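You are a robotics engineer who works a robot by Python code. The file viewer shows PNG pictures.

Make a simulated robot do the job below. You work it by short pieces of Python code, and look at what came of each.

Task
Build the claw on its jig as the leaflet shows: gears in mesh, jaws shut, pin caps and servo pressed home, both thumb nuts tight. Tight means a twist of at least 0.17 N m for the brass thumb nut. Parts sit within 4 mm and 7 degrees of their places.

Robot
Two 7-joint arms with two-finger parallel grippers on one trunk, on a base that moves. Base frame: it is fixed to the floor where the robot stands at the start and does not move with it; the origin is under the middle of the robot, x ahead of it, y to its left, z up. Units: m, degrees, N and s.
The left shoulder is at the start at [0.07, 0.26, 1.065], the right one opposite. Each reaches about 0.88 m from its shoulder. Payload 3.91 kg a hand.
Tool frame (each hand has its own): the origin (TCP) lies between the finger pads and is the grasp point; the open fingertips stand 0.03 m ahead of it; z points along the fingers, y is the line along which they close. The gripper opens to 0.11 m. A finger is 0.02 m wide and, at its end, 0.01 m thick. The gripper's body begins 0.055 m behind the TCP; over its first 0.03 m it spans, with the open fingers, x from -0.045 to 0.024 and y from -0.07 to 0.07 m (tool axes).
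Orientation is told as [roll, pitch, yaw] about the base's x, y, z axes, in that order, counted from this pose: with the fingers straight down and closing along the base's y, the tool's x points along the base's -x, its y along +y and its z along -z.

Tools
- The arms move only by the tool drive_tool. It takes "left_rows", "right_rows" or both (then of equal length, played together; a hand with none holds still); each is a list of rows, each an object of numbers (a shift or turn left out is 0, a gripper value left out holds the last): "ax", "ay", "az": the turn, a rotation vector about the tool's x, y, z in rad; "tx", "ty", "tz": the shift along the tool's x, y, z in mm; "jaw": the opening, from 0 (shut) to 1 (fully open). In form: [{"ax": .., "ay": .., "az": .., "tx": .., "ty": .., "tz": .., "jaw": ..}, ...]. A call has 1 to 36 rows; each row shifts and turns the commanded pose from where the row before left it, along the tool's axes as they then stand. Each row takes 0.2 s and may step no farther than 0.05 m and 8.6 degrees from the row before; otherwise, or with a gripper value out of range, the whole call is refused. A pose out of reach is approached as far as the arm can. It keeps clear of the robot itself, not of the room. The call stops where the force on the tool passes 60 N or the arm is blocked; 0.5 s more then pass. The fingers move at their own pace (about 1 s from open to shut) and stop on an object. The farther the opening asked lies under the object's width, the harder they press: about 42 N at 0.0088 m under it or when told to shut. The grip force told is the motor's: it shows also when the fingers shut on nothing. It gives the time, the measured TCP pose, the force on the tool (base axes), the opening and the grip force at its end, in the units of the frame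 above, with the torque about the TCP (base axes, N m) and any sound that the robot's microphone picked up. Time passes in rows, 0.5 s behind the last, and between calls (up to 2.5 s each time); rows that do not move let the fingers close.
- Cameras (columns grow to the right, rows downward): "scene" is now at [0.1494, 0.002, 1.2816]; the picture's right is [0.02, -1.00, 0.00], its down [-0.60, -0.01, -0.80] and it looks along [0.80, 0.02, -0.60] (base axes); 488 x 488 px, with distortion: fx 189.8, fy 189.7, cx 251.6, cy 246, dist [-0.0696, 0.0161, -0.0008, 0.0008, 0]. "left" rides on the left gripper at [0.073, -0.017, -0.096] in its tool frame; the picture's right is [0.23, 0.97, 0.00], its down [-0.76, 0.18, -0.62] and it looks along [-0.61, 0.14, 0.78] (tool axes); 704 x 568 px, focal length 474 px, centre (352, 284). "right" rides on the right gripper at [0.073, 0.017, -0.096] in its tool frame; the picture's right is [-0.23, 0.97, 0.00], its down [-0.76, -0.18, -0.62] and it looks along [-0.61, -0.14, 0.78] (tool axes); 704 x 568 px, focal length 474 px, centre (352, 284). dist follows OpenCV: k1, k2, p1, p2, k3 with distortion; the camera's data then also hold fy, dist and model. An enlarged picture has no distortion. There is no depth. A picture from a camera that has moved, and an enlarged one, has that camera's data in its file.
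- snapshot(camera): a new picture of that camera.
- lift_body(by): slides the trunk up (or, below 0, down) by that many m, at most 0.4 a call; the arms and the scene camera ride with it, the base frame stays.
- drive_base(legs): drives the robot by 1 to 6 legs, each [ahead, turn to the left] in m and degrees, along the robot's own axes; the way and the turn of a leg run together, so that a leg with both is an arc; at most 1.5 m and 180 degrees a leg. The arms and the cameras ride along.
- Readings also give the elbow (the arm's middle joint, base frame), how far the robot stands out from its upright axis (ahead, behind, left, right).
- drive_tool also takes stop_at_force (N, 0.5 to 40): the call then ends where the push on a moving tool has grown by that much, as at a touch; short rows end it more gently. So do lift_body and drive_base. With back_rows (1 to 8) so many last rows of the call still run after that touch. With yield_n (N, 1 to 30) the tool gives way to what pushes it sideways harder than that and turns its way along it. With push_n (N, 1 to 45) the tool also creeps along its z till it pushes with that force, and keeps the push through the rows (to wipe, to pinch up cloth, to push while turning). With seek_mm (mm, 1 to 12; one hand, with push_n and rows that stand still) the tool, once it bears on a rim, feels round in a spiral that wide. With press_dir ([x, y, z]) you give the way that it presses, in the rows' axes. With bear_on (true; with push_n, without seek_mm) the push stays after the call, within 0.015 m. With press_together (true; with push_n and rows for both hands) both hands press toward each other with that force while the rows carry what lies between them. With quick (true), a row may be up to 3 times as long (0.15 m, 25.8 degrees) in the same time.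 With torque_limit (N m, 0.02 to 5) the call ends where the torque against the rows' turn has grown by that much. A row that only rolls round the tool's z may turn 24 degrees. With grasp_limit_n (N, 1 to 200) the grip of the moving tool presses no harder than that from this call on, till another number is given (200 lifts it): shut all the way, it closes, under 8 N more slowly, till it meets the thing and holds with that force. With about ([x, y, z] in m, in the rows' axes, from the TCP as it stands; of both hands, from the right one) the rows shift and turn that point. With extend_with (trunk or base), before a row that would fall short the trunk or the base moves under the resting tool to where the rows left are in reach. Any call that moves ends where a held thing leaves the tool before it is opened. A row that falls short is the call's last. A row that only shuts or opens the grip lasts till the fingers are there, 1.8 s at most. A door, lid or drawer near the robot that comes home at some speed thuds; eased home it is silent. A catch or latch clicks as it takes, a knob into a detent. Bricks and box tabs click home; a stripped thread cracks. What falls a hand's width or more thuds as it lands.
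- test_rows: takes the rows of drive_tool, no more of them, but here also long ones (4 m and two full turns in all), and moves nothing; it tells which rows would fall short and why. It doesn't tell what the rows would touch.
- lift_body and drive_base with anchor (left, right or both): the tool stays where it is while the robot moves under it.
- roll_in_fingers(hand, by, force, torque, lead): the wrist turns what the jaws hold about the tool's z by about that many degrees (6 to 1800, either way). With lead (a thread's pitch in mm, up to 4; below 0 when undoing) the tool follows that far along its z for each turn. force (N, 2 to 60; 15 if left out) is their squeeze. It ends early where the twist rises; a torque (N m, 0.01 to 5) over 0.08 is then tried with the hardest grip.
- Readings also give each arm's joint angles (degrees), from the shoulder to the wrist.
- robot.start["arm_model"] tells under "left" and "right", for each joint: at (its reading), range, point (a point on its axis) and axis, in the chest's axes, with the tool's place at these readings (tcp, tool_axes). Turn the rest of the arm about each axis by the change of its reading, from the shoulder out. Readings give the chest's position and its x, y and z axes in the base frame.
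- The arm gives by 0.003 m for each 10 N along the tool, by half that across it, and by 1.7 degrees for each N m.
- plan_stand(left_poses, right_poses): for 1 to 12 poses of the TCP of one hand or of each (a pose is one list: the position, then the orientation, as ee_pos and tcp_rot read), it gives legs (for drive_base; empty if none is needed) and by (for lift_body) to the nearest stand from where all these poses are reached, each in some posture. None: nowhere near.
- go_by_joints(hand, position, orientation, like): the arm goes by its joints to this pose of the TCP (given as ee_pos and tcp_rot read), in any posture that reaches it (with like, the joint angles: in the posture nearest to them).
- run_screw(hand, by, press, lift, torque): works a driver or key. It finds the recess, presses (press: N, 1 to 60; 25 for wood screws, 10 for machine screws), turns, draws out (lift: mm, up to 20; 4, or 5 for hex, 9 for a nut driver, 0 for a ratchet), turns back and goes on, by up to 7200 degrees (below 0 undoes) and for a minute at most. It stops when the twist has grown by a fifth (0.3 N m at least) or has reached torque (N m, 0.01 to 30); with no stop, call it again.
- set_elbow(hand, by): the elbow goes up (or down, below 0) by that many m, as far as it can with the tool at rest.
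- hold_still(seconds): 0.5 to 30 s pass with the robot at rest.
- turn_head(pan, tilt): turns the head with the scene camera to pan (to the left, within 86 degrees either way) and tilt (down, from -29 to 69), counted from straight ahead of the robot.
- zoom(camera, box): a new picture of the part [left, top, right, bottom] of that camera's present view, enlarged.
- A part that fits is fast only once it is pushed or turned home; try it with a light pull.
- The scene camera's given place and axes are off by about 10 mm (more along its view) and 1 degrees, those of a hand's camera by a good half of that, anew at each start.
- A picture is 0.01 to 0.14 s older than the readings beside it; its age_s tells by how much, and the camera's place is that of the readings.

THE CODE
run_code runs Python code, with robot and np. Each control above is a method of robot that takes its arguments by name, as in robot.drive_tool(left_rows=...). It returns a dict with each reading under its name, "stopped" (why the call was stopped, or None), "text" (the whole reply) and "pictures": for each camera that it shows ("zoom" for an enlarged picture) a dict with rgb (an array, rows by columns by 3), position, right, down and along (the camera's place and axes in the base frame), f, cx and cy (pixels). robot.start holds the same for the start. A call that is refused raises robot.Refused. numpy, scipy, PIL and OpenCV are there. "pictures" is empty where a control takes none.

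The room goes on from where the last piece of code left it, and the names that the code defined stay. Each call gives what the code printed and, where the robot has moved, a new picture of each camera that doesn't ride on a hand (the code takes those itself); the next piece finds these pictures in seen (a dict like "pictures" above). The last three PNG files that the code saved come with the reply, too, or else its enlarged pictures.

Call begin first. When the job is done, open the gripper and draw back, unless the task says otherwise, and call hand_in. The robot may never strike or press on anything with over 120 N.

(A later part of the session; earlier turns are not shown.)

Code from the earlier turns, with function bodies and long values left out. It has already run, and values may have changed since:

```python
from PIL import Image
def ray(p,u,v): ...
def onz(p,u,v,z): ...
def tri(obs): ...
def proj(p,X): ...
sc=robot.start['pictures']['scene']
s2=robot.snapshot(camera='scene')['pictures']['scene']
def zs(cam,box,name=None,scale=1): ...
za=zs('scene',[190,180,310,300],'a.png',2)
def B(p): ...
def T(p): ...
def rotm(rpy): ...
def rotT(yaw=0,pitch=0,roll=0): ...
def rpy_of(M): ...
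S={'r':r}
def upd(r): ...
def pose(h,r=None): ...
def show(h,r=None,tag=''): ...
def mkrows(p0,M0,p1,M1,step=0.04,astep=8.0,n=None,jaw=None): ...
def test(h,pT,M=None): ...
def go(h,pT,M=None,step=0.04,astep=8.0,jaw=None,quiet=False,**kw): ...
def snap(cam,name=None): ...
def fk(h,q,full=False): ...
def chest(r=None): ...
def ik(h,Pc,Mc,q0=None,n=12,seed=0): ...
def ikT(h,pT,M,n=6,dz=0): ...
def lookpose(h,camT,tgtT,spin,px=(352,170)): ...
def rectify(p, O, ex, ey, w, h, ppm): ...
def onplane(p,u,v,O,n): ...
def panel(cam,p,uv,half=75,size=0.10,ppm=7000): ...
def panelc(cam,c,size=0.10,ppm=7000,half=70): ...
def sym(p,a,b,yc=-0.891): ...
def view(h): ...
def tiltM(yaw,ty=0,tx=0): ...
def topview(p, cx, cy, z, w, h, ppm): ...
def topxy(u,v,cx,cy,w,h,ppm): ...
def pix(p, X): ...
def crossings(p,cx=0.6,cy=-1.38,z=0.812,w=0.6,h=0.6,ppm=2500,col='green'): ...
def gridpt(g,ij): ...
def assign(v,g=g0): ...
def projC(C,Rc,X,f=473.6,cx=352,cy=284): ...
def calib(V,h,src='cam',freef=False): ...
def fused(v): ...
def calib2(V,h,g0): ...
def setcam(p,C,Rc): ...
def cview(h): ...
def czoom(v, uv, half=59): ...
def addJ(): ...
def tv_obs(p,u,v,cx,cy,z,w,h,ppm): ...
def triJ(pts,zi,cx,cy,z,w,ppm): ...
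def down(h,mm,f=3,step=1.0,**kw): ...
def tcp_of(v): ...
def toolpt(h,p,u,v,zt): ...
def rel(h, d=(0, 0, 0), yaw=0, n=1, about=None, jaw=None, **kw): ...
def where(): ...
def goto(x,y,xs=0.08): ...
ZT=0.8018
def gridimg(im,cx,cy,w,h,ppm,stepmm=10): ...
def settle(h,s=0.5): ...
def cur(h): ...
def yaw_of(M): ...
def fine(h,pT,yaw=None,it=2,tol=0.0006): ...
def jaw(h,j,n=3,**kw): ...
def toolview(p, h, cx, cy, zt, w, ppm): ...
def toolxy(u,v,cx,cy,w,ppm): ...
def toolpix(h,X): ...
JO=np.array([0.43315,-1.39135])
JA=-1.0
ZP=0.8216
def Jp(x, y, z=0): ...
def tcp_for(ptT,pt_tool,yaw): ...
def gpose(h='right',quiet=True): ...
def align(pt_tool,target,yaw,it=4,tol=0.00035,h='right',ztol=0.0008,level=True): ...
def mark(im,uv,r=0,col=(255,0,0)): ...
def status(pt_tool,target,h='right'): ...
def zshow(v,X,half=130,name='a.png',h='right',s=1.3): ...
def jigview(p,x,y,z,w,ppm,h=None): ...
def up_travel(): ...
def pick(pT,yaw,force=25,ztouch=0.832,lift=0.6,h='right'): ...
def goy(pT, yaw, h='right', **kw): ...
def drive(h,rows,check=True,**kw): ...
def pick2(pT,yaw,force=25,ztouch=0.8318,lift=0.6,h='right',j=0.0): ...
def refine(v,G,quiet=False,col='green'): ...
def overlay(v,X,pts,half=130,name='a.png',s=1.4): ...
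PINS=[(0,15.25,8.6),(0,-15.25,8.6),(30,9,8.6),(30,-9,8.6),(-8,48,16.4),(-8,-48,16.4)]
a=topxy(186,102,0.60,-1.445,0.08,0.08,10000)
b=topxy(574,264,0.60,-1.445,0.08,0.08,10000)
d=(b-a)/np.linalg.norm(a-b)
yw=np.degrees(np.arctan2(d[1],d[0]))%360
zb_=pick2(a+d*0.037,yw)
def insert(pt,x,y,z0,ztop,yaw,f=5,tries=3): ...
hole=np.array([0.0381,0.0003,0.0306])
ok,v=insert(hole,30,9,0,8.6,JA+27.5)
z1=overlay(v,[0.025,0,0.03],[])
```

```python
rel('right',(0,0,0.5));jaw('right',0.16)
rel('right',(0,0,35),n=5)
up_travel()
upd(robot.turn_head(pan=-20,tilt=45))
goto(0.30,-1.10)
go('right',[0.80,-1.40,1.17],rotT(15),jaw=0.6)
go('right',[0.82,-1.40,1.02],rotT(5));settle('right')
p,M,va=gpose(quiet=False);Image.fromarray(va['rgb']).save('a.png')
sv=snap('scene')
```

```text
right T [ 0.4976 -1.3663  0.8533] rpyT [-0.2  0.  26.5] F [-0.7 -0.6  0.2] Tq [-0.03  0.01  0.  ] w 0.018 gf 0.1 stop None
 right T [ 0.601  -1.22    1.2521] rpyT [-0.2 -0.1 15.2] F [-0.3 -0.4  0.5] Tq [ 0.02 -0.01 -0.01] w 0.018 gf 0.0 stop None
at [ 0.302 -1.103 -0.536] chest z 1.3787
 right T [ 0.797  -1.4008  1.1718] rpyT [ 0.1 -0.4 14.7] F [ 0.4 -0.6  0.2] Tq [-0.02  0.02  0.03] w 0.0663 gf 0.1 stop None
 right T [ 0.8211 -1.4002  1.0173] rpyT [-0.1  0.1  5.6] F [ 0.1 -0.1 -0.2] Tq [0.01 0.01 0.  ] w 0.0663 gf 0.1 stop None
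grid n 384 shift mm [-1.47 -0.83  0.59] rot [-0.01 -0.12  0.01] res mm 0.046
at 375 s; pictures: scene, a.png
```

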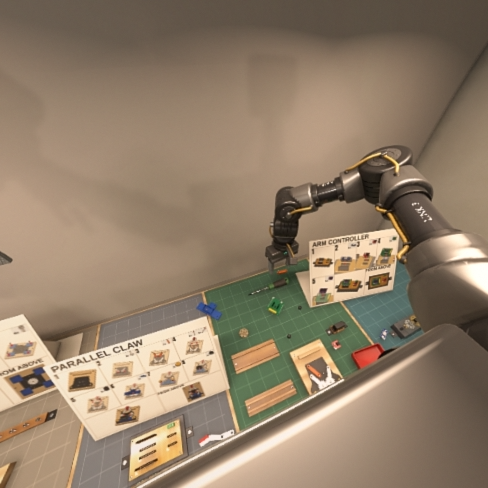

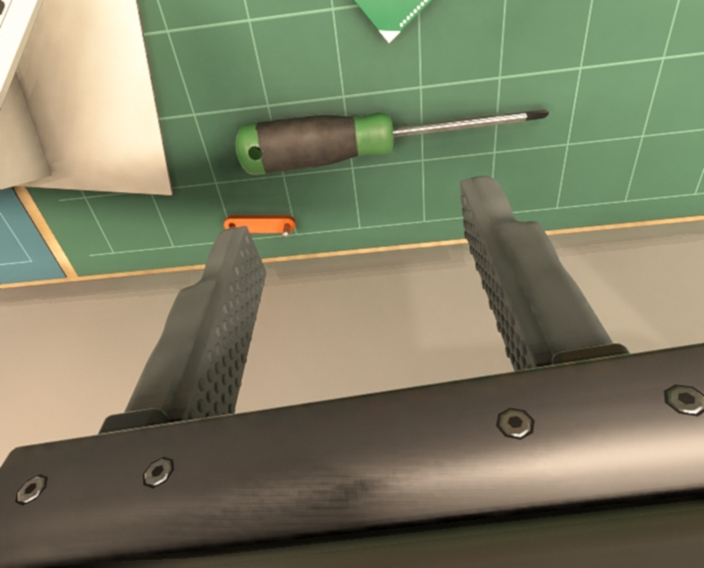

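```python
for n,uv,z_ in [('pin tip',(286,233),.8218),('pinbase',(287,224),.8078),('holeend',(230,222),.8078),('handle far',(300,168),.82),('flap far left',(172,194),.803),('flap near',(138,0),.803),('edge',(350,254),.80)]:
    print(n,T(onz(va,*uv,z_)))
print('TL',T(onz(sv,309,240,1.07)),'BL',T(onz(sv,311,307,ZT)),'TR',T(onz(sv,396,227,1.07)), 'BR',T(onz(sv,393,291,ZT)))
print('wall floor',T(onz(sc,125,371,0.0)),T(onz(s2,130,385,0.0)))
print(S['r']['right_joint angles'],T(S['r']['right_elbow']))
Mt=rotT(0,-15)
print('tool z in T',T(Mt[:,2]))
for rob in [(0.302,-1.103),(0.33,-0.97)]:
    o=ik('right',np.array([0.917,-1.455,0.84])-[*rob,1.379],rotm([0,-15,0]),S['r']['right_joint angles'],n=1)
    for m,q,e in o: print(rob,round(m),np.round(q),[np.round(p+np.array([*rob,1.379]),2) for p in fk('right',q,True)[2][3:6]])
go('right',[0.82,-1.40,1.15],rotT(50));settle('right');vb=cview('right');Image.fromarray(vb['rgb']).save('b.png')
go('right',[0.78,-1.40,1.17],rotT(130));go('right',[0.78,-1.40,1.17],rotT(215));go('right',[0.80,-1.42,1.15],rotT(290));settle('right');vb=cview('right');Image.fromarray(vb['rgb']).save('a.png')
```

```text
pin tip [ 0.9164 -1.4638  0.8218]
pinbase [ 0.917  -1.4647  0.8078]
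holeend [ 0.9094 -1.507   0.8078]
handle far [ 0.8686 -1.4436  0.82  ]
flap far left [ 0.8832 -1.5442  0.803 ]
flap near [ 0.762  -1.5183  0.803 ]
edge [ 0.956  -1.4218  0.8   ]
TL [ 0.8664 -1.5395  1.07  ] BL [ 0.7141 -1.5214  0.8018] TR [ 0.802  -1.9525  1.07  ] BR [ 0.6364 -1.9415  0.8018]
wall floor [0.9537 0.1778 0.    ] [ 0.9812  0.2262 -0.    ]
[96.3, 34.4, -122.5, 97.3, -60.8, 1.7, 145.7] [ 0.6925 -1.5571  1.3989]
tool z in T [ 0.2588 -0.     -0.9659]
(0.302, -1.103) 35 [ 58.  33. -84.  56. -49. -19. 104.] [array([ 0.66, -1.54,  1.2 ]), array([ 0.85, -1.48,  1.1 ]), array([ 0.87, -1.46,  1.02])]
(0.33, -0.97) 40 [ 57.  44. -87.  52. -44.  -7.  94.] [array([ 0.65, -1.47,  1.22]), array([ 0.85, -1.47,  1.1 ]), array([ 0.87, -1.46,  1.02])]
 right T [ 0.8197 -1.3992  1.152 ] rpyT [ 0.1 -0.2 50. ] F [-0.4  0.6 -0.7] Tq [-0.01 -0.02  0.  ] w 0.0663 gf 0.1 stop None
 right T [ 0.7792 -1.3978  1.1692] rpyT [  0.    0.1 130.2] F [-0.1  0.6  0.2] Tq [-0.02  0.01  0.  ] w 0.0663 gf 0.0 stop None
 right T [ 0.7794 -1.4005  1.1704] rpyT [   0.1   -0.1 -145. ] F [-0.4 -0.1 -0.6] Tq [-0.01 -0.02  0.01] w 0.0663 gf 0.0 stop None
 right T [ 0.7989 -1.4203  1.1503] rpyT [ -0.1  -0.1 -70.2] F [ 1.  -0.1 -0.7] Tq [ 0.01 -0.01  0.  ] w 0.0663 gf 0.1 stop None
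at 386 s; pictures: scene, b.png, a.png
```

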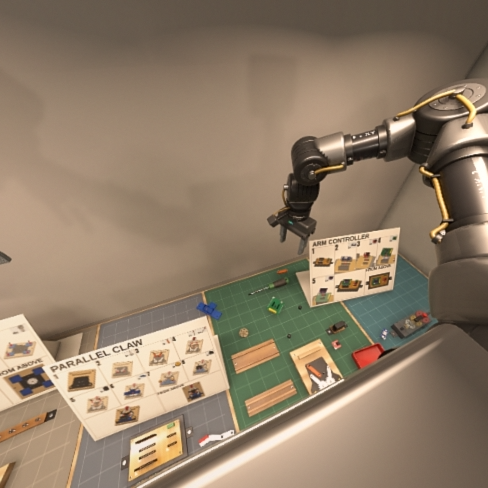

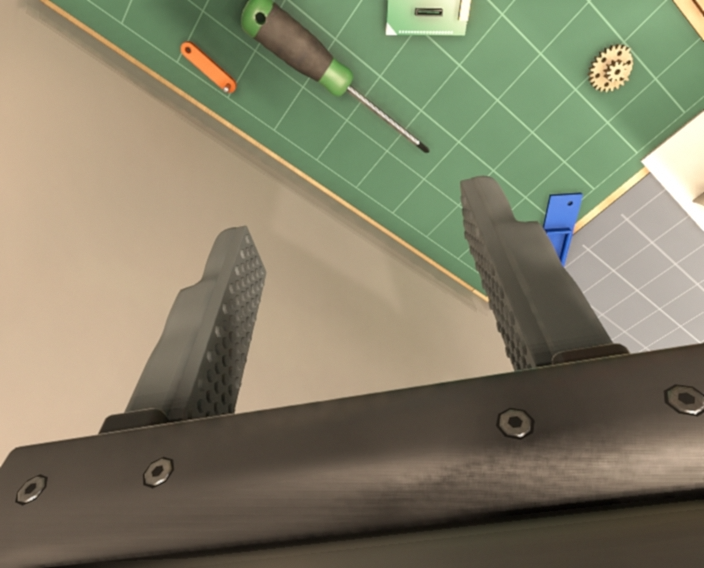

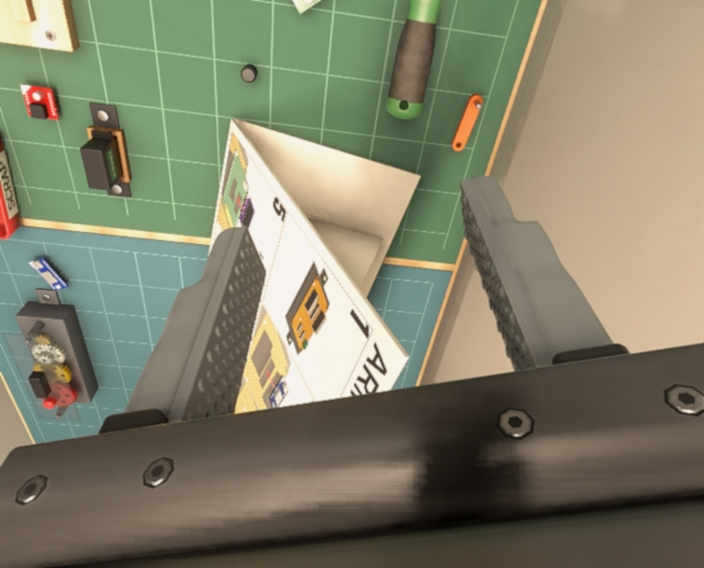

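```python
print('TL',T(tri([(sv,309,240),(vb,409,357)])[0]),T(onz(vb,409,357,1.07)))
goy([0.76,-1.36,1.17],150);goy([0.76,-1.36,1.12],10,jaw=0.22)
Mt=rotT(-25,-27);pp=np.array([0.004,0,0.024]);pin=np.array([0.9167,-1.4643,0.8178])
tc=pin-T(Mt@pp);zt=T(Mt[:,2])
go('right',tc-zt*0.20,Mt);print(S['r']['right_joint angles'],T(S['r']['right_elbow']))
print(test('right',tc,Mt))
go('right',tc-zt*0.05,Mt,step=0.015);settle('right');print(S['r']['right_joint angles'],T(S['r']['right_elbow']))
p,M,v=gpose(quiet=False);Image.fromarray(v['rgb']).save('b.png')
z1=czoom(v,proj(v,B([0.915,-1.48,0.808])),100)
Image.fromarray(topview(z1,0.915,-1.48,0.8078,0.08,0.08,10000)).save('a.png')
```

```text
TL [ 0.8373 -1.5098  1.0976] [ 0.8422 -1.5296  1.07  ]
 right T [ 0.7585 -1.36    1.1705] rpyT [  0.1   0.  149.7] F [-0.3  0.6 -0.7] Tq [-0.02  0.01  0.04] w 0.0663 gf 0.0 stop None
 right T [ 0.7614 -1.3598  1.1188] rpyT [ 0.3  0.1 10.2] F [ 0.2  0.6 -0.1] Tq [0.01 0.01 0.02] w 0.0245 gf 0.1 stop None
Traceback (most recent call last):
  File "code58", line 5, in <module>
    go('right',tc-zt*0.20,Mt);print(S['r']['right_joint angles'],T(S['r']['right_elbow']))
    ~~^^^^^^^^^^^^^^^^^^^^^^^
  File "code7", line 42, in go
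    r=drive(h,mkrows(p0,M0,B(pT),M,step,astep,jaw=jaw),**kw)
  File "code46", line 6, in drive
    if 'every row is in reach' not in t: raise RuntimeError(t)
                                         ^^^^^^^^^^^^^^^^^^^^^
RuntimeError: right hand would fall short: row 4, 5, 6 (row 4: joint 5, 7 at its end (1 is at the shoulder); short by 0.01 m and 4.0 degrees; another posture of the arm reaches the last pose; with extend_with the robot looks for a place from which the rows are in reach)
at 395 s; pictures: scene
```

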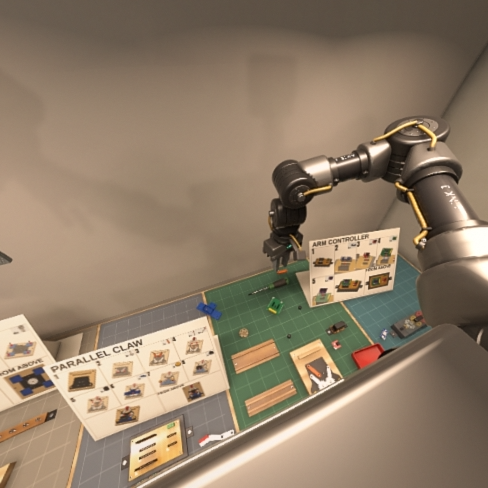

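```python
go('right',[0.79,-1.39,0.96],rotT(5,-15));print(S['r']['right_joint angles'],T(S['r']['right_elbow']))
print(tc-zt*0.13,test('right',tc-zt*0.13,Mt))
go('right',tc-zt*0.13,Mt);print(S['r']['right_joint angles'],T(S['r']['right_elbow']))
print(test('right',tc,Mt))
go('right',tc-zt*0.05,Mt,step=0.015);settle('right');print(S['r']['right_joint angles'],T(S['r']['right_elbow']))
p,M,v=gpose(quiet=False);Image.fromarray(v['rgb']).save('b.png')
z1=czoom(v,proj(v,B([0.915,-1.48,0.808])),100)
Image.fromarray(topview(z1,0.915,-1.48,0.8078,0.08,0.08,10000)).save('a.png')
```

```text
right T [ 0.7871 -1.3893  0.9621] rpyT [ -0.3 -15.    5. ] F [-0.3 -0.4  0.5] Tq [-0.02  0.01  0.01] w 0.0245 gf 0.0 stop None
[84.7, 41.3, -118.0, 109.7, -53.2, -27.0, 147.7] [ 0.6618 -1.5931  1.3371]
[ 0.8566 -1.4363  0.9568] every row is in reach
 right T [ 0.8593 -1.4359  0.9562] rpyT [  0.2 -27.  -24.9] F [-0.6  1.   0.6] Tq [-0.01  0.02  0.  ] w 0.0245 gf 0.0 stop None
[79.8, 38.9, -112.7, 97.5, -56.9, -38.2, 169.5] [ 0.669  -1.5816  1.3128]
every row is in reach
 right T [ 0.8883 -1.4541  0.8852] rpyT [  0.  -26.9 -25.3] F [ 0.2  0.1 -0.2] Tq [-0.02  0.01 -0.01] w 0.0245 gf 0.0 stop None
[71.0, 36.3, -110.4, 81.3, -45.1, -35.5, 154.9] [ 0.6677 -1.5676  1.2616]
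grid n 95 shift mm [-0.52 -1.9  -0.36] rot [-0.01 -0.06 -0.06] res mm 0.019
at 400 s; pictures: scene, b.png, a.png
```

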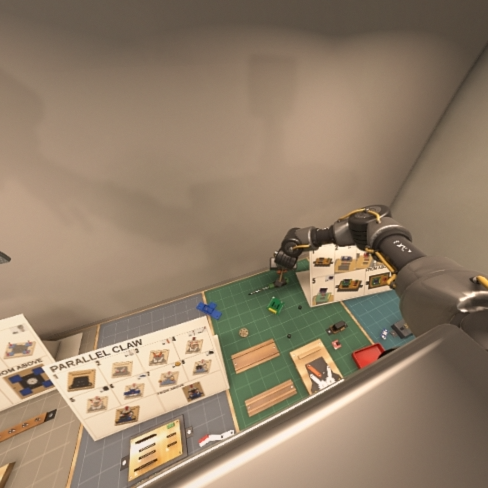

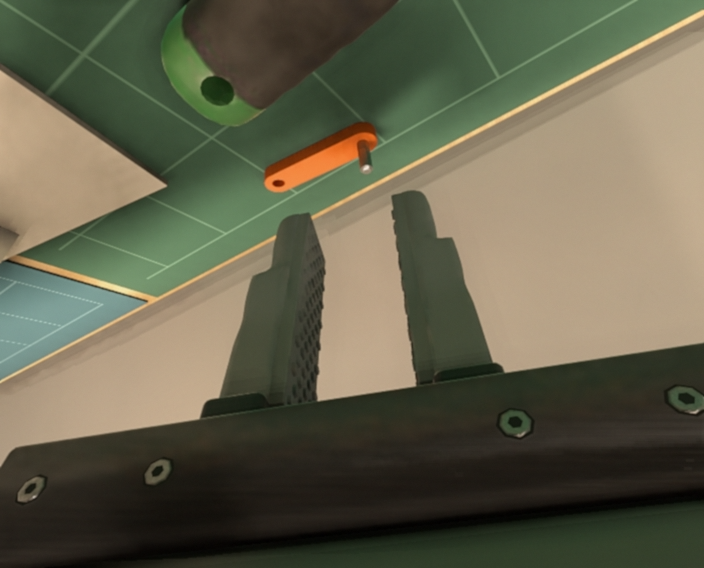

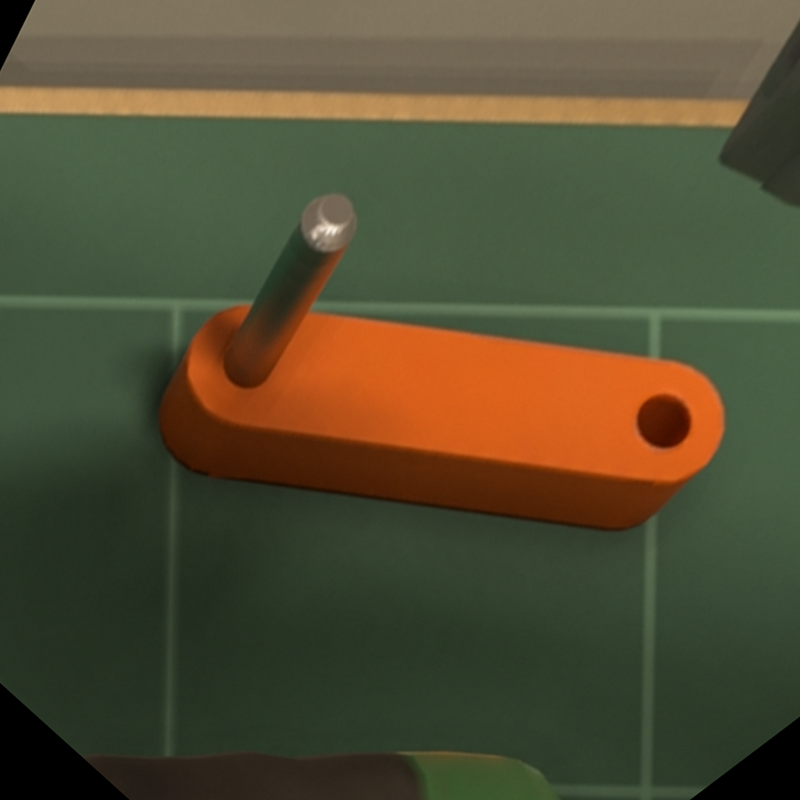

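```python
def alignM(pt_tool,target,M1,it=2,tol=0.0006,h='right',**kw):
    for i in range(it+1):
        p,M,v=gpose(h);e=np.array(target)-(p+T(M@pt_tool))
        if np.linalg.norm(e)<tol or i==it: break
        r=drive(h,mkrows(B(p),M,B(target)-M1@pt_tool,M1,0.005 if kw else 0.02,6)+[{},{}],**kw)
        if r['stopped']: break
    print('alignM err mm',np.round(e*1000,2));return v
pin=np.r_[topxy(249,363,0.915,-1.48,0.08,0.08,10000),0.8180];print(pin)
alignM(pp,pin-zt*0.015,Mt,it=1,stop_at_force=3)
v=alignM(pp,pin,Mt,it=2,stop_at_force=3);show('right')
Image.fromarray(v['rgb']).save('a.png')
if not S['r']['stopped']:
    jaw('right',0.0,grasp_limit_n=20)
    p,M,v=gpose();z1=zshow(v,[0.005,0,0.03],name='b.png')
```

```text
[ 0.9187 -1.4649  0.818 ]
alignM err mm [-0.2  -0.38  0.15]
alignM err mm [-0.48  0.22  0.15]
 right T [ 0.9127 -1.4595  0.8416] rpyT [  0.  -27.  -24.9] F [0.3 1.  0. ] Tq [ 0.   -0.01  0.  ] w 0.0245 gf 0.2 stop None
 right T [ 0.9129 -1.4592  0.8417] rpyT [  0.  -27.  -24.9] F [-0.7 -0.   0.2] Tq [ 0.04 -0.01  0.  ] w 0.004 gf 19.0 stop None
at 406 s; pictures: scene, a.png, b.png
```

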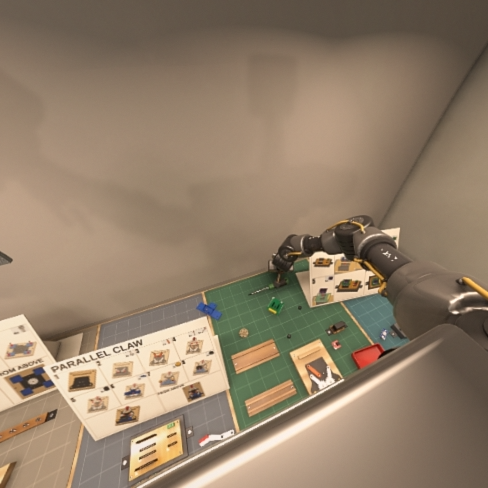

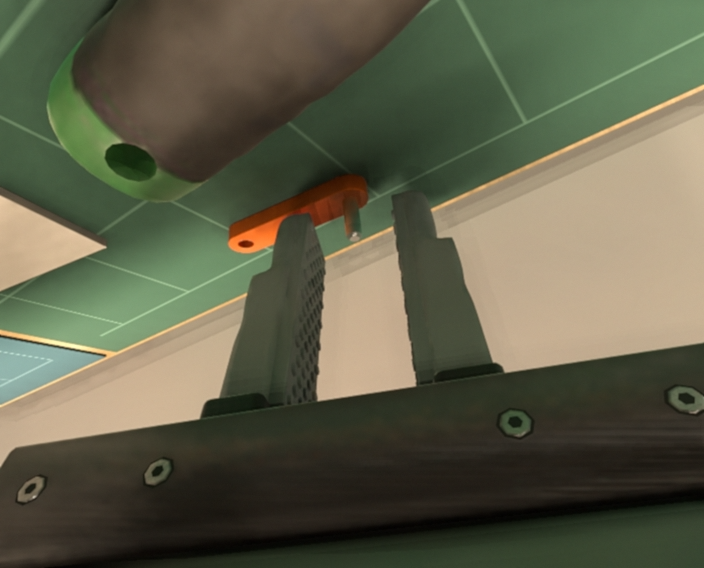

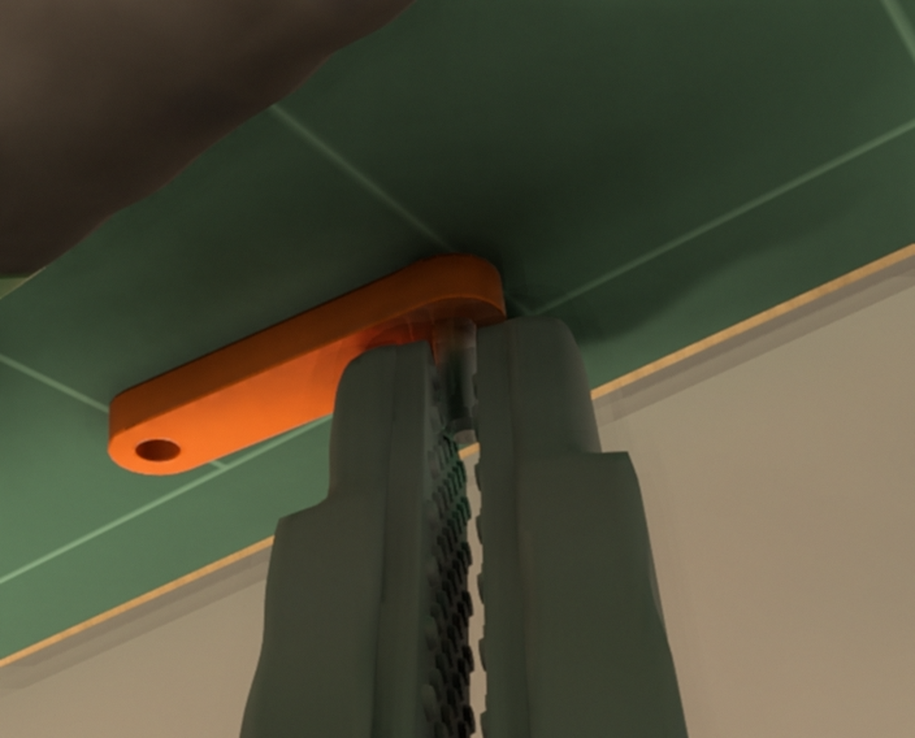

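```python
p_g=p.copy();M_g=M.copy()
rel('right',(0,0,12),n=3)
go('right',tc-zt*0.11+[0,0,0.01],Mt,step=0.02)
go('right',[0.79,-1.39,0.98],rotT(20,-27))
go('right',[0.78,-1.40,1.25],rotT(30,-27))
goto(0.14,-0.89)
upd(robot.lift_body(by=1.32-chest()[0][2]));upd(robot.turn_head(pan=-35,tilt=45))
M2=rotT(30,-27);tc2=np.array([0.70,-1.385,0.818])-T(M2@pp)
go('right',tc2+[0,0,0.15],M2);go('right',tc2+[0,0,0.012],M2,step=0.025)
v=cview('right');Image.fromarray(v['rgb']).save('a.png')
r=rel('right',(0,0,-15),n=30,stop_at_force=2.5);show('right')
p,M,v=gpose();print(p,p_g)
Image.fromarray(v['rgb']).save('b.png')
```

```text
right T [ 0.8654 -1.442   0.951 ] rpyT [  0.  -27.  -24.9] F [-1.  -0.2  0.4] Tq [0.01 0.   0.02] w 0.004 gf 19.8 stop None
 right T [ 0.7908 -1.3886  0.9792] rpyT [ -0.2 -26.8  19.9] F [ 0.8 -0.6  0. ] Tq [-0.01  0.01  0.02] w 0.004 gf 19.1 stop None
 right T [ 0.7812 -1.4006  1.2492] rpyT [  0.2 -27.2  30. ] F [ 0.  -0.3 -0.2] Tq [ 0.01 -0.04  0.01] w 0.004 gf 18.8 stop None
at [ 0.144 -0.891  0.129] chest z 1.3797
 right T [ 0.6945 -1.3884  0.9907] rpyT [  0.4 -27.1  30.2] F [ 0.5 -0.6 -0.4] Tq [ 0.03 -0.03  0.03] w 0.004 gf 19.4 stop None
 right T [ 0.6933 -1.3872  0.8537] rpyT [ -0.1 -26.7  29.9] F [ 0.4 -0.3 -0.3] Tq [-0.05 -0.01  0.01] w 0.004 gf 18.8 stop None
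STOP stopped in row 30 (right hand): the force on the tool changed by as much as was asked; the commanded pose now lies on the row's line, as far along as the tool got
 right T [ 0.6938 -1.3875  0.8418] rpyT [ -0.1 -26.7  30. ] F [ 0.1 -0.1 -0.1] Tq [-0.01  0.01  0.02] w 0.004 gf 18.8 stop stopped in row 30 (right hand): the force on the tool changed by as much as was asked; the commanded pose now lies on the row's line, as far along as the tool got
[ 0.6931 -1.3883  0.841 ] [ 0.9127 -1.4616  0.841 ]
at 438 s; pictures: scene, a.png, b.png
```

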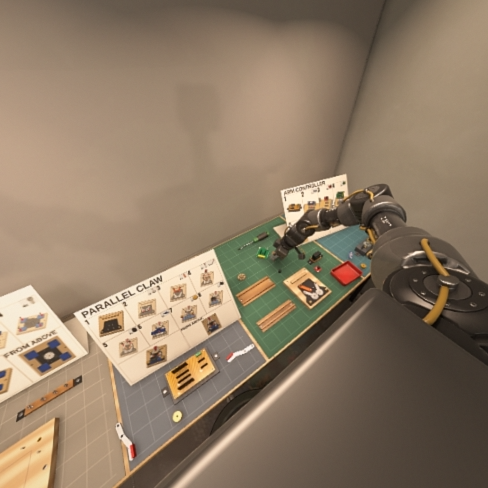

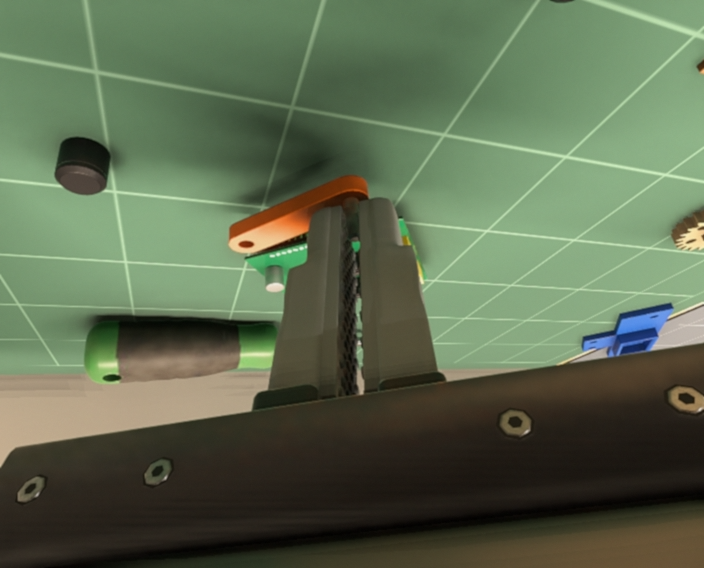

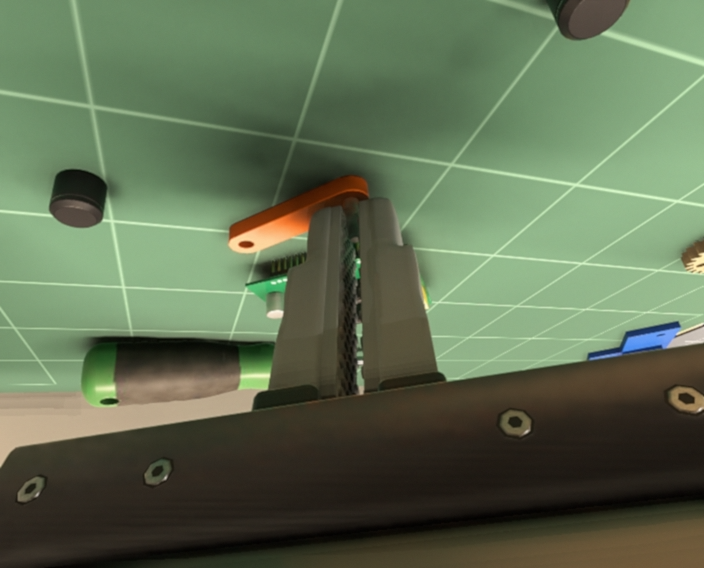

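```python
jaw('right',0.2)
rel('right',(0,0,50),n=5)
go('right',[0.70,-1.385,0.92],rotT(60))
go('right',[0.704,-1.389,0.872],rotT(137),jaw=0.26);settle('right')
p,M,v=gpose(quiet=False)
z1=czoom(v,proj(v,B([0.715,-1.40,0.808])),110)
Image.fromarray(topview(z1,0.715,-1.40,0.8078,0.08,0.08,10000)).save('a.png')
```

```text
right T [ 0.6938 -1.3876  0.8416] rpyT [ -0.1 -26.7  30. ] F [-0.1 -0.4 -0.3] Tq [-0.01  0.02  0.02] w 0.0219 gf 0.0 stop None
 right T [ 0.7   -1.386  0.919] rpyT [-0.3 -0.1 59.8] F [-0.5  0.5  0.8] Tq [-0.02  0.01 -0.01] w 0.0219 gf 0.0 stop None
 right T [ 0.7041 -1.388   0.8713] rpyT [  0.1  -0.1 137. ] F [-0.4 -0.2  0.7] Tq [ 0.01  0.01 -0.01] w 0.029 gf 0.0 stop None
grid n 274 shift mm [-0.43 -0.53 -0.07] rot [ 0.03  0.01 -0.01] res mm 0.008
at 446 s; pictures: scene, a.png
```

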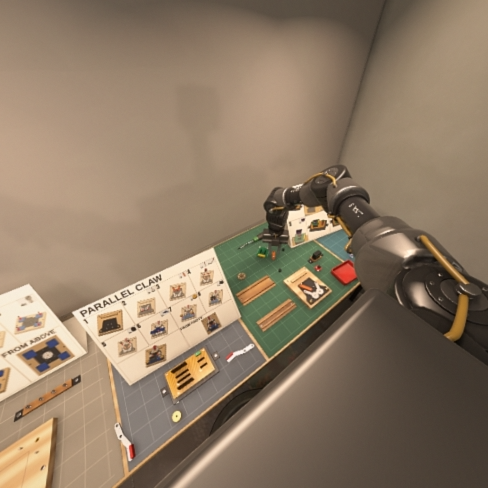

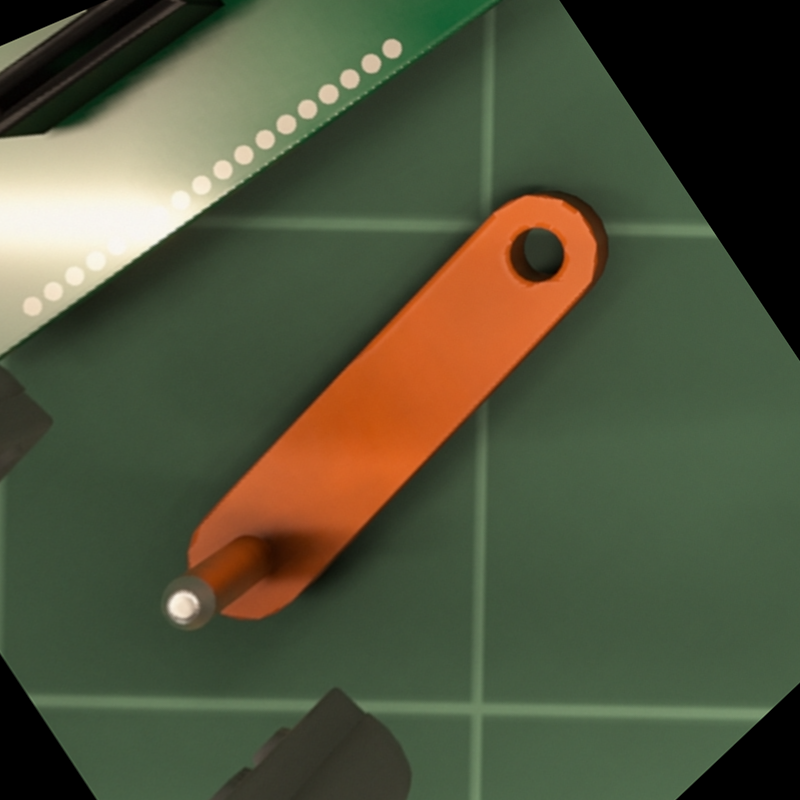

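```python
a=topxy(538,254,0.715,-1.40,0.08,0.08,10000);b=topxy(248,559,0.715,-1.40,0.08,0.08,10000);d=(b-a)/np.linalg.norm(a-b);yw=np.degrees(np.arctan2(d[1],d[0]))%360;print(a,b,yw)
go('right',[*(a+d*0.0375),0.865],rotT(yw),jaw=0.19)
zb_=pick2(a+d*0.0375,yw)
rel('right',(0,0,75),n=6)
v=cview('right');z1=czoom(v,toolpix('right',[0.018,0,0.025]),120)
Image.fromarray(toolview(z1,'right',0.016,0,zb_-0.006,0.075,10000)).save('a.png')
goy(tcp_for(Jp(0+30,-9,45),[0.037,0,0.030],JA-26.5),JA-26.5)
```

```text
[ 0.7296 -1.4138] [ 0.6991 -1.3848] 136.4441255309357
 right T [ 0.7006 -1.3896  0.8661] rpyT [  0.    0.  136.2] F [ 0.  -0.3  0.8] Tq [-0.01  0.01  0.  ] w 0.0213 gf 0.1 stop None
aligned it 2 err mm [0.19 0.04 0.03] rpy [  0.05  -0.06 136.24] grid n 164
 right T [ 0.7025 -1.3876  0.8322] rpyT [ -0.1  -0.  136.2] F [-0.8 -0.9  0.3] Tq [ 0.02 -0.02 -0.03] w 0.0213 gf 0.1 stop stopped in row 20 (right hand): the force on the tool changed by as much as was asked; the commanded pose now lies on the row's line, as far along as the tool got
 right T [ 0.7034 -1.388   0.8323] rpyT [  0.    0.  136.3] F [0.4 0.1 0.5] Tq [ 0.   -0.01 -0.03] w 0.0109 gf 20.9 stop None
gripped at [ 0.7024 -1.3874  0.8325] tool z of the support 0.030730259074589816
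 right T [ 0.4978 -1.4151  0.8981] rpyT [ -0.1   0.1 -27.3] F [-1.1 -0.8  0.8] Tq [ 0.01 -0.01  0.02] w 0.0108 gf 24.9 stop None
at 464 s; pictures: scene, a.png
```

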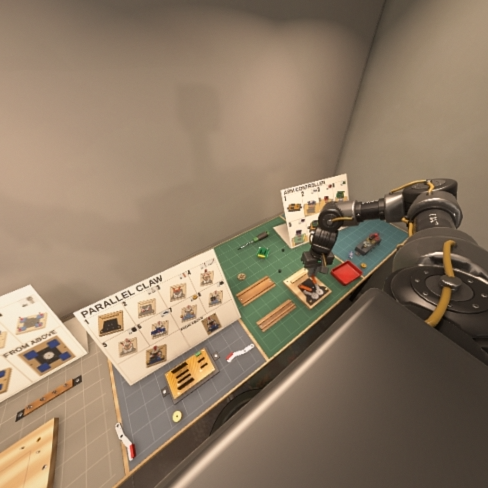

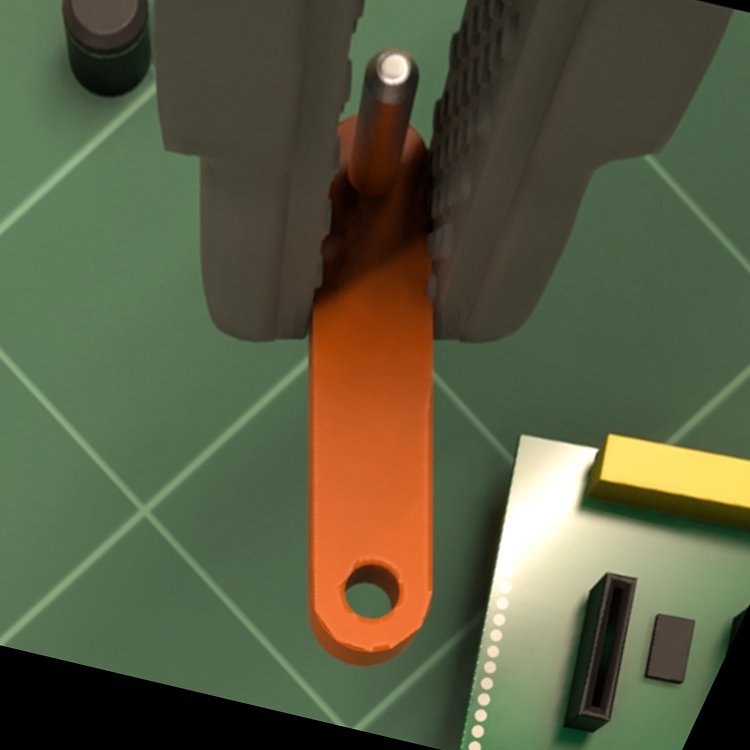

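```python
hole=np.array([0.0376,0.0003,0.0307])
ok,v=insert(hole,30,-9,0,8.6,JA-26.5)
if ok:
    rel('right',(0,0,0.5));jaw('right',0.16);rel('right',(0,0,30),n=5)
    go('right',Jp(55,0,80),rotT(JA),jaw=0.9);settle('right')
    p,M,vA=gpose();zA=czoom(vA,proj(vA,B(Jp(45,0,10))),110)
    go('right',Jp(50,0,80),rotT(JA+90));go('right',Jp(45,0,80),rotT(JA+180));settle('right')
    p,M,vB=gpose();zB=czoom(vB,proj(vB,B(Jp(45,0,10))),110)
    Image.fromarray(jigview(zA,48,0,14,90,11,70)).save('a.png');Image.fromarray(jigview(zB,48,0,14,90,11,70)).save('b.png')
else: overlay(v,[0.025,0,0.03],PINS)
```

```text
aligned it 1 err mm [0.18 0.68 0.58] rpy [ -0.22   0.33 -27.24] grid n 122
aligned it 5 err mm [ 0.38 -0.51 -0.79] rpy [  0.3    0.28 -27.29] grid n 115
 right T [ 0.4965 -1.4179  0.853 ] rpyT [  0.3   0.3 -27.2] F [-0.6 -0.7  1.3] Tq [-0.01 -0.01  0.04] w 0.0108 gf 24.8 stop stopped in row 31 (right hand): the force on the tool changed by as much as was asked; the commanded pose now lies on the row's line, as far along as the tool got
left to go [0.29 0.2  0.44]
 right T [ 0.4966 -1.4186  0.8542] rpyT [  0.3   0.1 -27.2] F [ 0.4 -0.1  1. ] Tq [ 0.   -0.03 -0.01] w 0.0177 gf 0.1 stop None
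 right T [ 0.4858 -1.3911  0.9023] rpyT [-0.2 -0.3 -0.9] F [-0.1  0.6  0.2] Tq [-0.01  0.01 -0.01] w 0.0986 gf 0.1 stop None
 right T [ 0.4831 -1.3915  0.9015] rpyT [ 0.   0.2 88.9] F [ 0.4 -0.3  0.1] Tq [ 0.01 -0.02  0.02] w 0.0986 gf 0.1 stop None
 right T [ 0.4781 -1.3917  0.9013] rpyT [ -0.3   0.  179. ] F [-0.4  0.3 -0.8] Tq [ 0.   -0.04  0.01] w 0.0986 gf 0.0 stop None
at 486 s; pictures: scene, a.png, b.png
```

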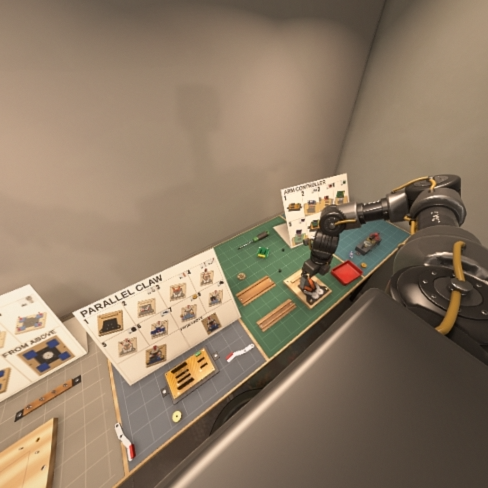

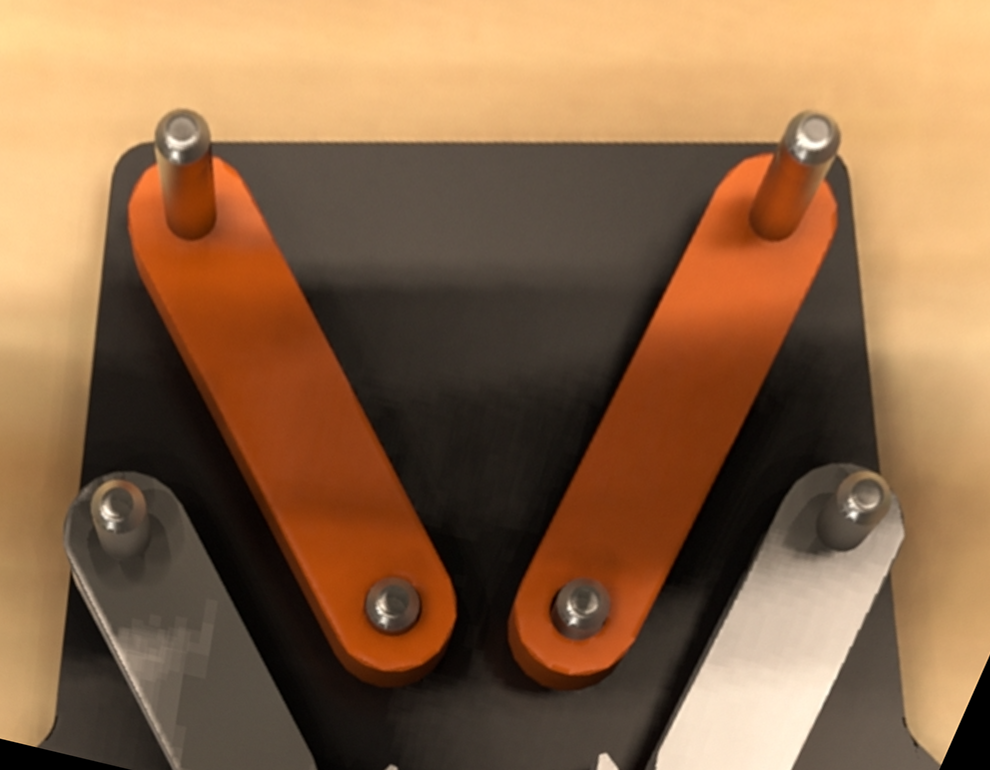

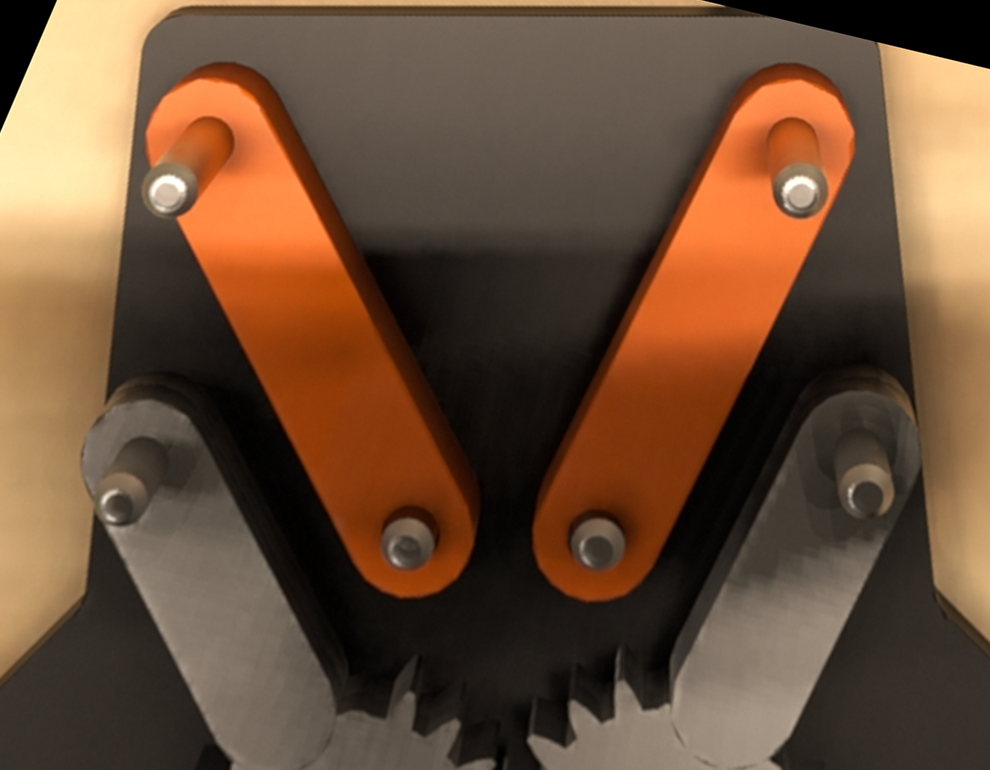

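```python
def toJ(pT):
    c,s=np.cos(np.radians(JA)),np.sin(np.radians(JA));d=(np.array(pT[:2])-JO)*1000;return np.array([c*d[0]+s*d[1],-s*d[0]+c*d[1],(pT[2]-ZP)*1000])
def jobs(p,u,v,x,y,z,w,ppm,h=None):
    h=h or w;return (p,*proj(p,B(Jp(x+h/2-v/ppm,y+w/2-u/ppm,z))))
PN={}
for n,ua,ub in [('lL',(182,127),(167,194)),('lR',(816,129),(801,193)),('gL',(118,502),(117,505)),('gR',(866,492),(867,496))]:
    X,e=tri([jobs(zA,*ua,48,0,14,90,11,70),jobs(zB,*ub,48,0,14,90,11,70)]);PN[n]=toJ(T(X));print(n,np.round(PN[n],2),np.round(e[0]*1000,2))
for s in 'LR':
    d=PN['l'+s]-PN['g'+s];print(s,np.hypot(*d[:2]),np.degrees(np.arctan2(d[1],d[0])))
for n,uv in [('pad',(668,790)),('h1',(771,817)),('h2',(832,818))]: print(n,T(onz(za,uv[0]/2,uv[1]/2,0.808)))
sv=snap('scene');zs('scene',[0,330,290,488],'a.png',2)
for rob in [(0.144,-0.891),(0.05,-0.70),(0.05,-0.55)]:
  for pT,yw in [([0.46,-1.0,0.835],80),([0.45,-0.66,0.835],200)]:
    o=ik('right',np.array(pT)-[*rob,1.32],rotm([0,0,yw]),[80,50,-110,80,-60,0,120-yw],n=1);print(rob,pT,[(round(m),np.round(q)) for m,q,e in o])
```

```text
lL [67.68 28.02 20.49] 0.03
lR [ 67.67 -27.42  20.22] 0.01
gL [37.25 34.26 14.31] 0.01
gR [ 38.12 -33.7   14.36] 0.08
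L 31.060731204644586 -11.579645663222053
R 30.206519407006354 12.009682842224006
pad [ 0.4677 -0.9759  0.808 ]
h1 [ 0.4516 -1.0275  0.808 ]
h2 [ 0.4511 -1.0586  0.808 ]
(0.144, -0.891) [0.46, -1.0, 0.835] [(19, array([  73.,   10., -122.,  116.,  -65.,  -30.,  114.]))]
(0.144, -0.891) [0.45, -0.66, 0.835] []
(0.05, -0.7) [0.46, -1.0, 0.835] [(22, array([  70.,   43., -109.,  106.,  -62.,  -23.,   70.]))]
(0.05, -0.7) [0.45, -0.66, 0.835] [(14, array([  73.,   -9., -114.,   82.,  -67.,  -14.,  -18.]))]
(0.05, -0.55) [0.46, -1.0, 0.835] [(24, array([ 63.,  61., -98.,  97., -60., -16.,  42.]))]
(0.05, -0.55) [0.45, -0.66, 0.835] [(21, array([  75.,   13., -117.,  102.,  -63.,  -21.,  -22.]))]
at 486 s; pictures: a.png
```

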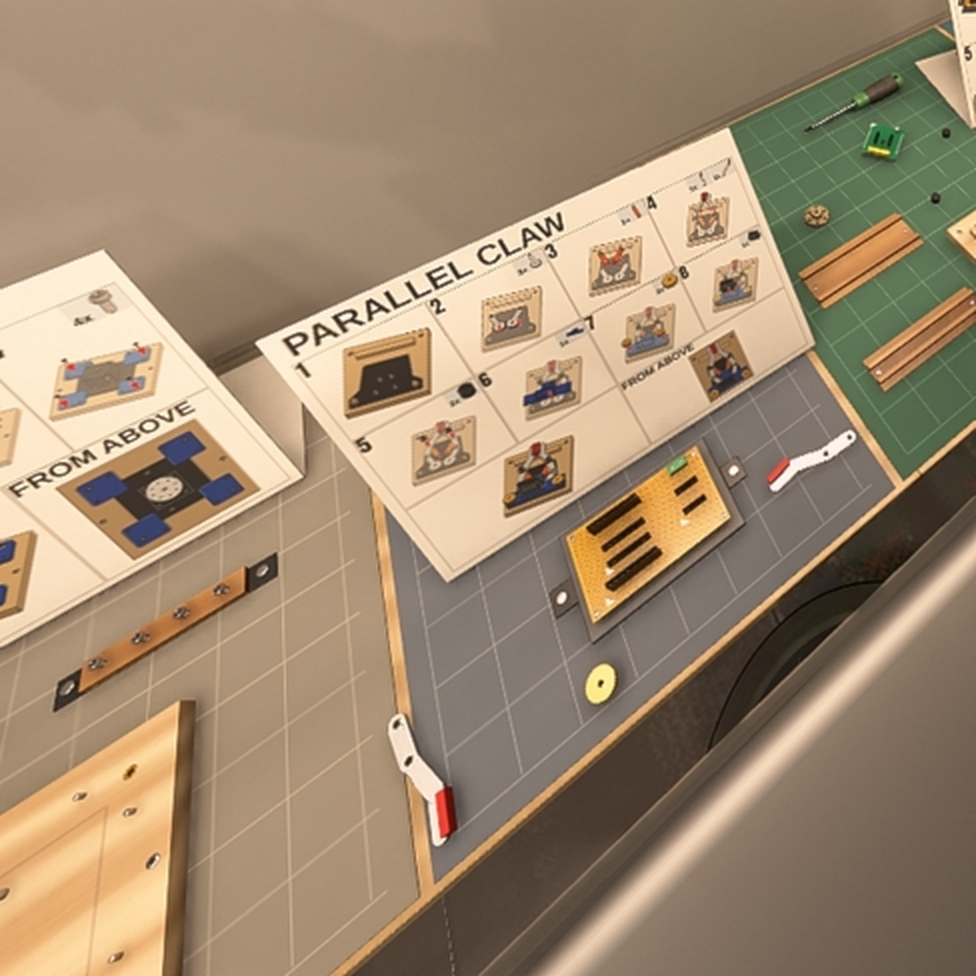

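```python
goy([0.46,-1.30,0.96],110,jaw=0.28)
go('right',[0.455,-1.005,0.94],rotT(75))
go('right',[0.455,-1.005,0.875],rotT(75));settle('right');print(S['r']['right_joint angles'],T(S['r']['right_elbow']))
v=cview('right');Image.fromarray(v['rgb']).save('b.png')
z1=czoom(v,proj(v,B([0.455,-1.015,0.808])),150)
Image.fromarray(topview(z1,0.452,-1.012,0.8068,0.12,0.07,9000)).save('a.png')
```

```text
right T [ 0.4606 -1.3015  0.9589] rpyT [  0.1   0.1 110.1] F [ 0.1  0.6 -0.7] Tq [-0.04 -0.03  0.  ] w 0.0379 gf 0.0 stop None
 right T [ 0.4533 -1.0053  0.9415] rpyT [-0.  -0.1 75.3] F [0.6 0.7 0.4] Tq [ 0.01 -0.01 -0.02] w 0.0306 gf 0.0 stop None
 right T [ 0.4553 -1.0036  0.8746] rpyT [ 0.  -0.1 74.8] F [-1.1  0.3  1.1] Tq [ 0.   -0.01  0.03] w 0.0306 gf 0.1 stop None
[79.6, 9.3, -121.8, 123.4, -66.5, -26.7, 126.7] [ 0.5799 -1.1853  1.2333]
at 492 s; pictures: scene, b.png, a.png
```

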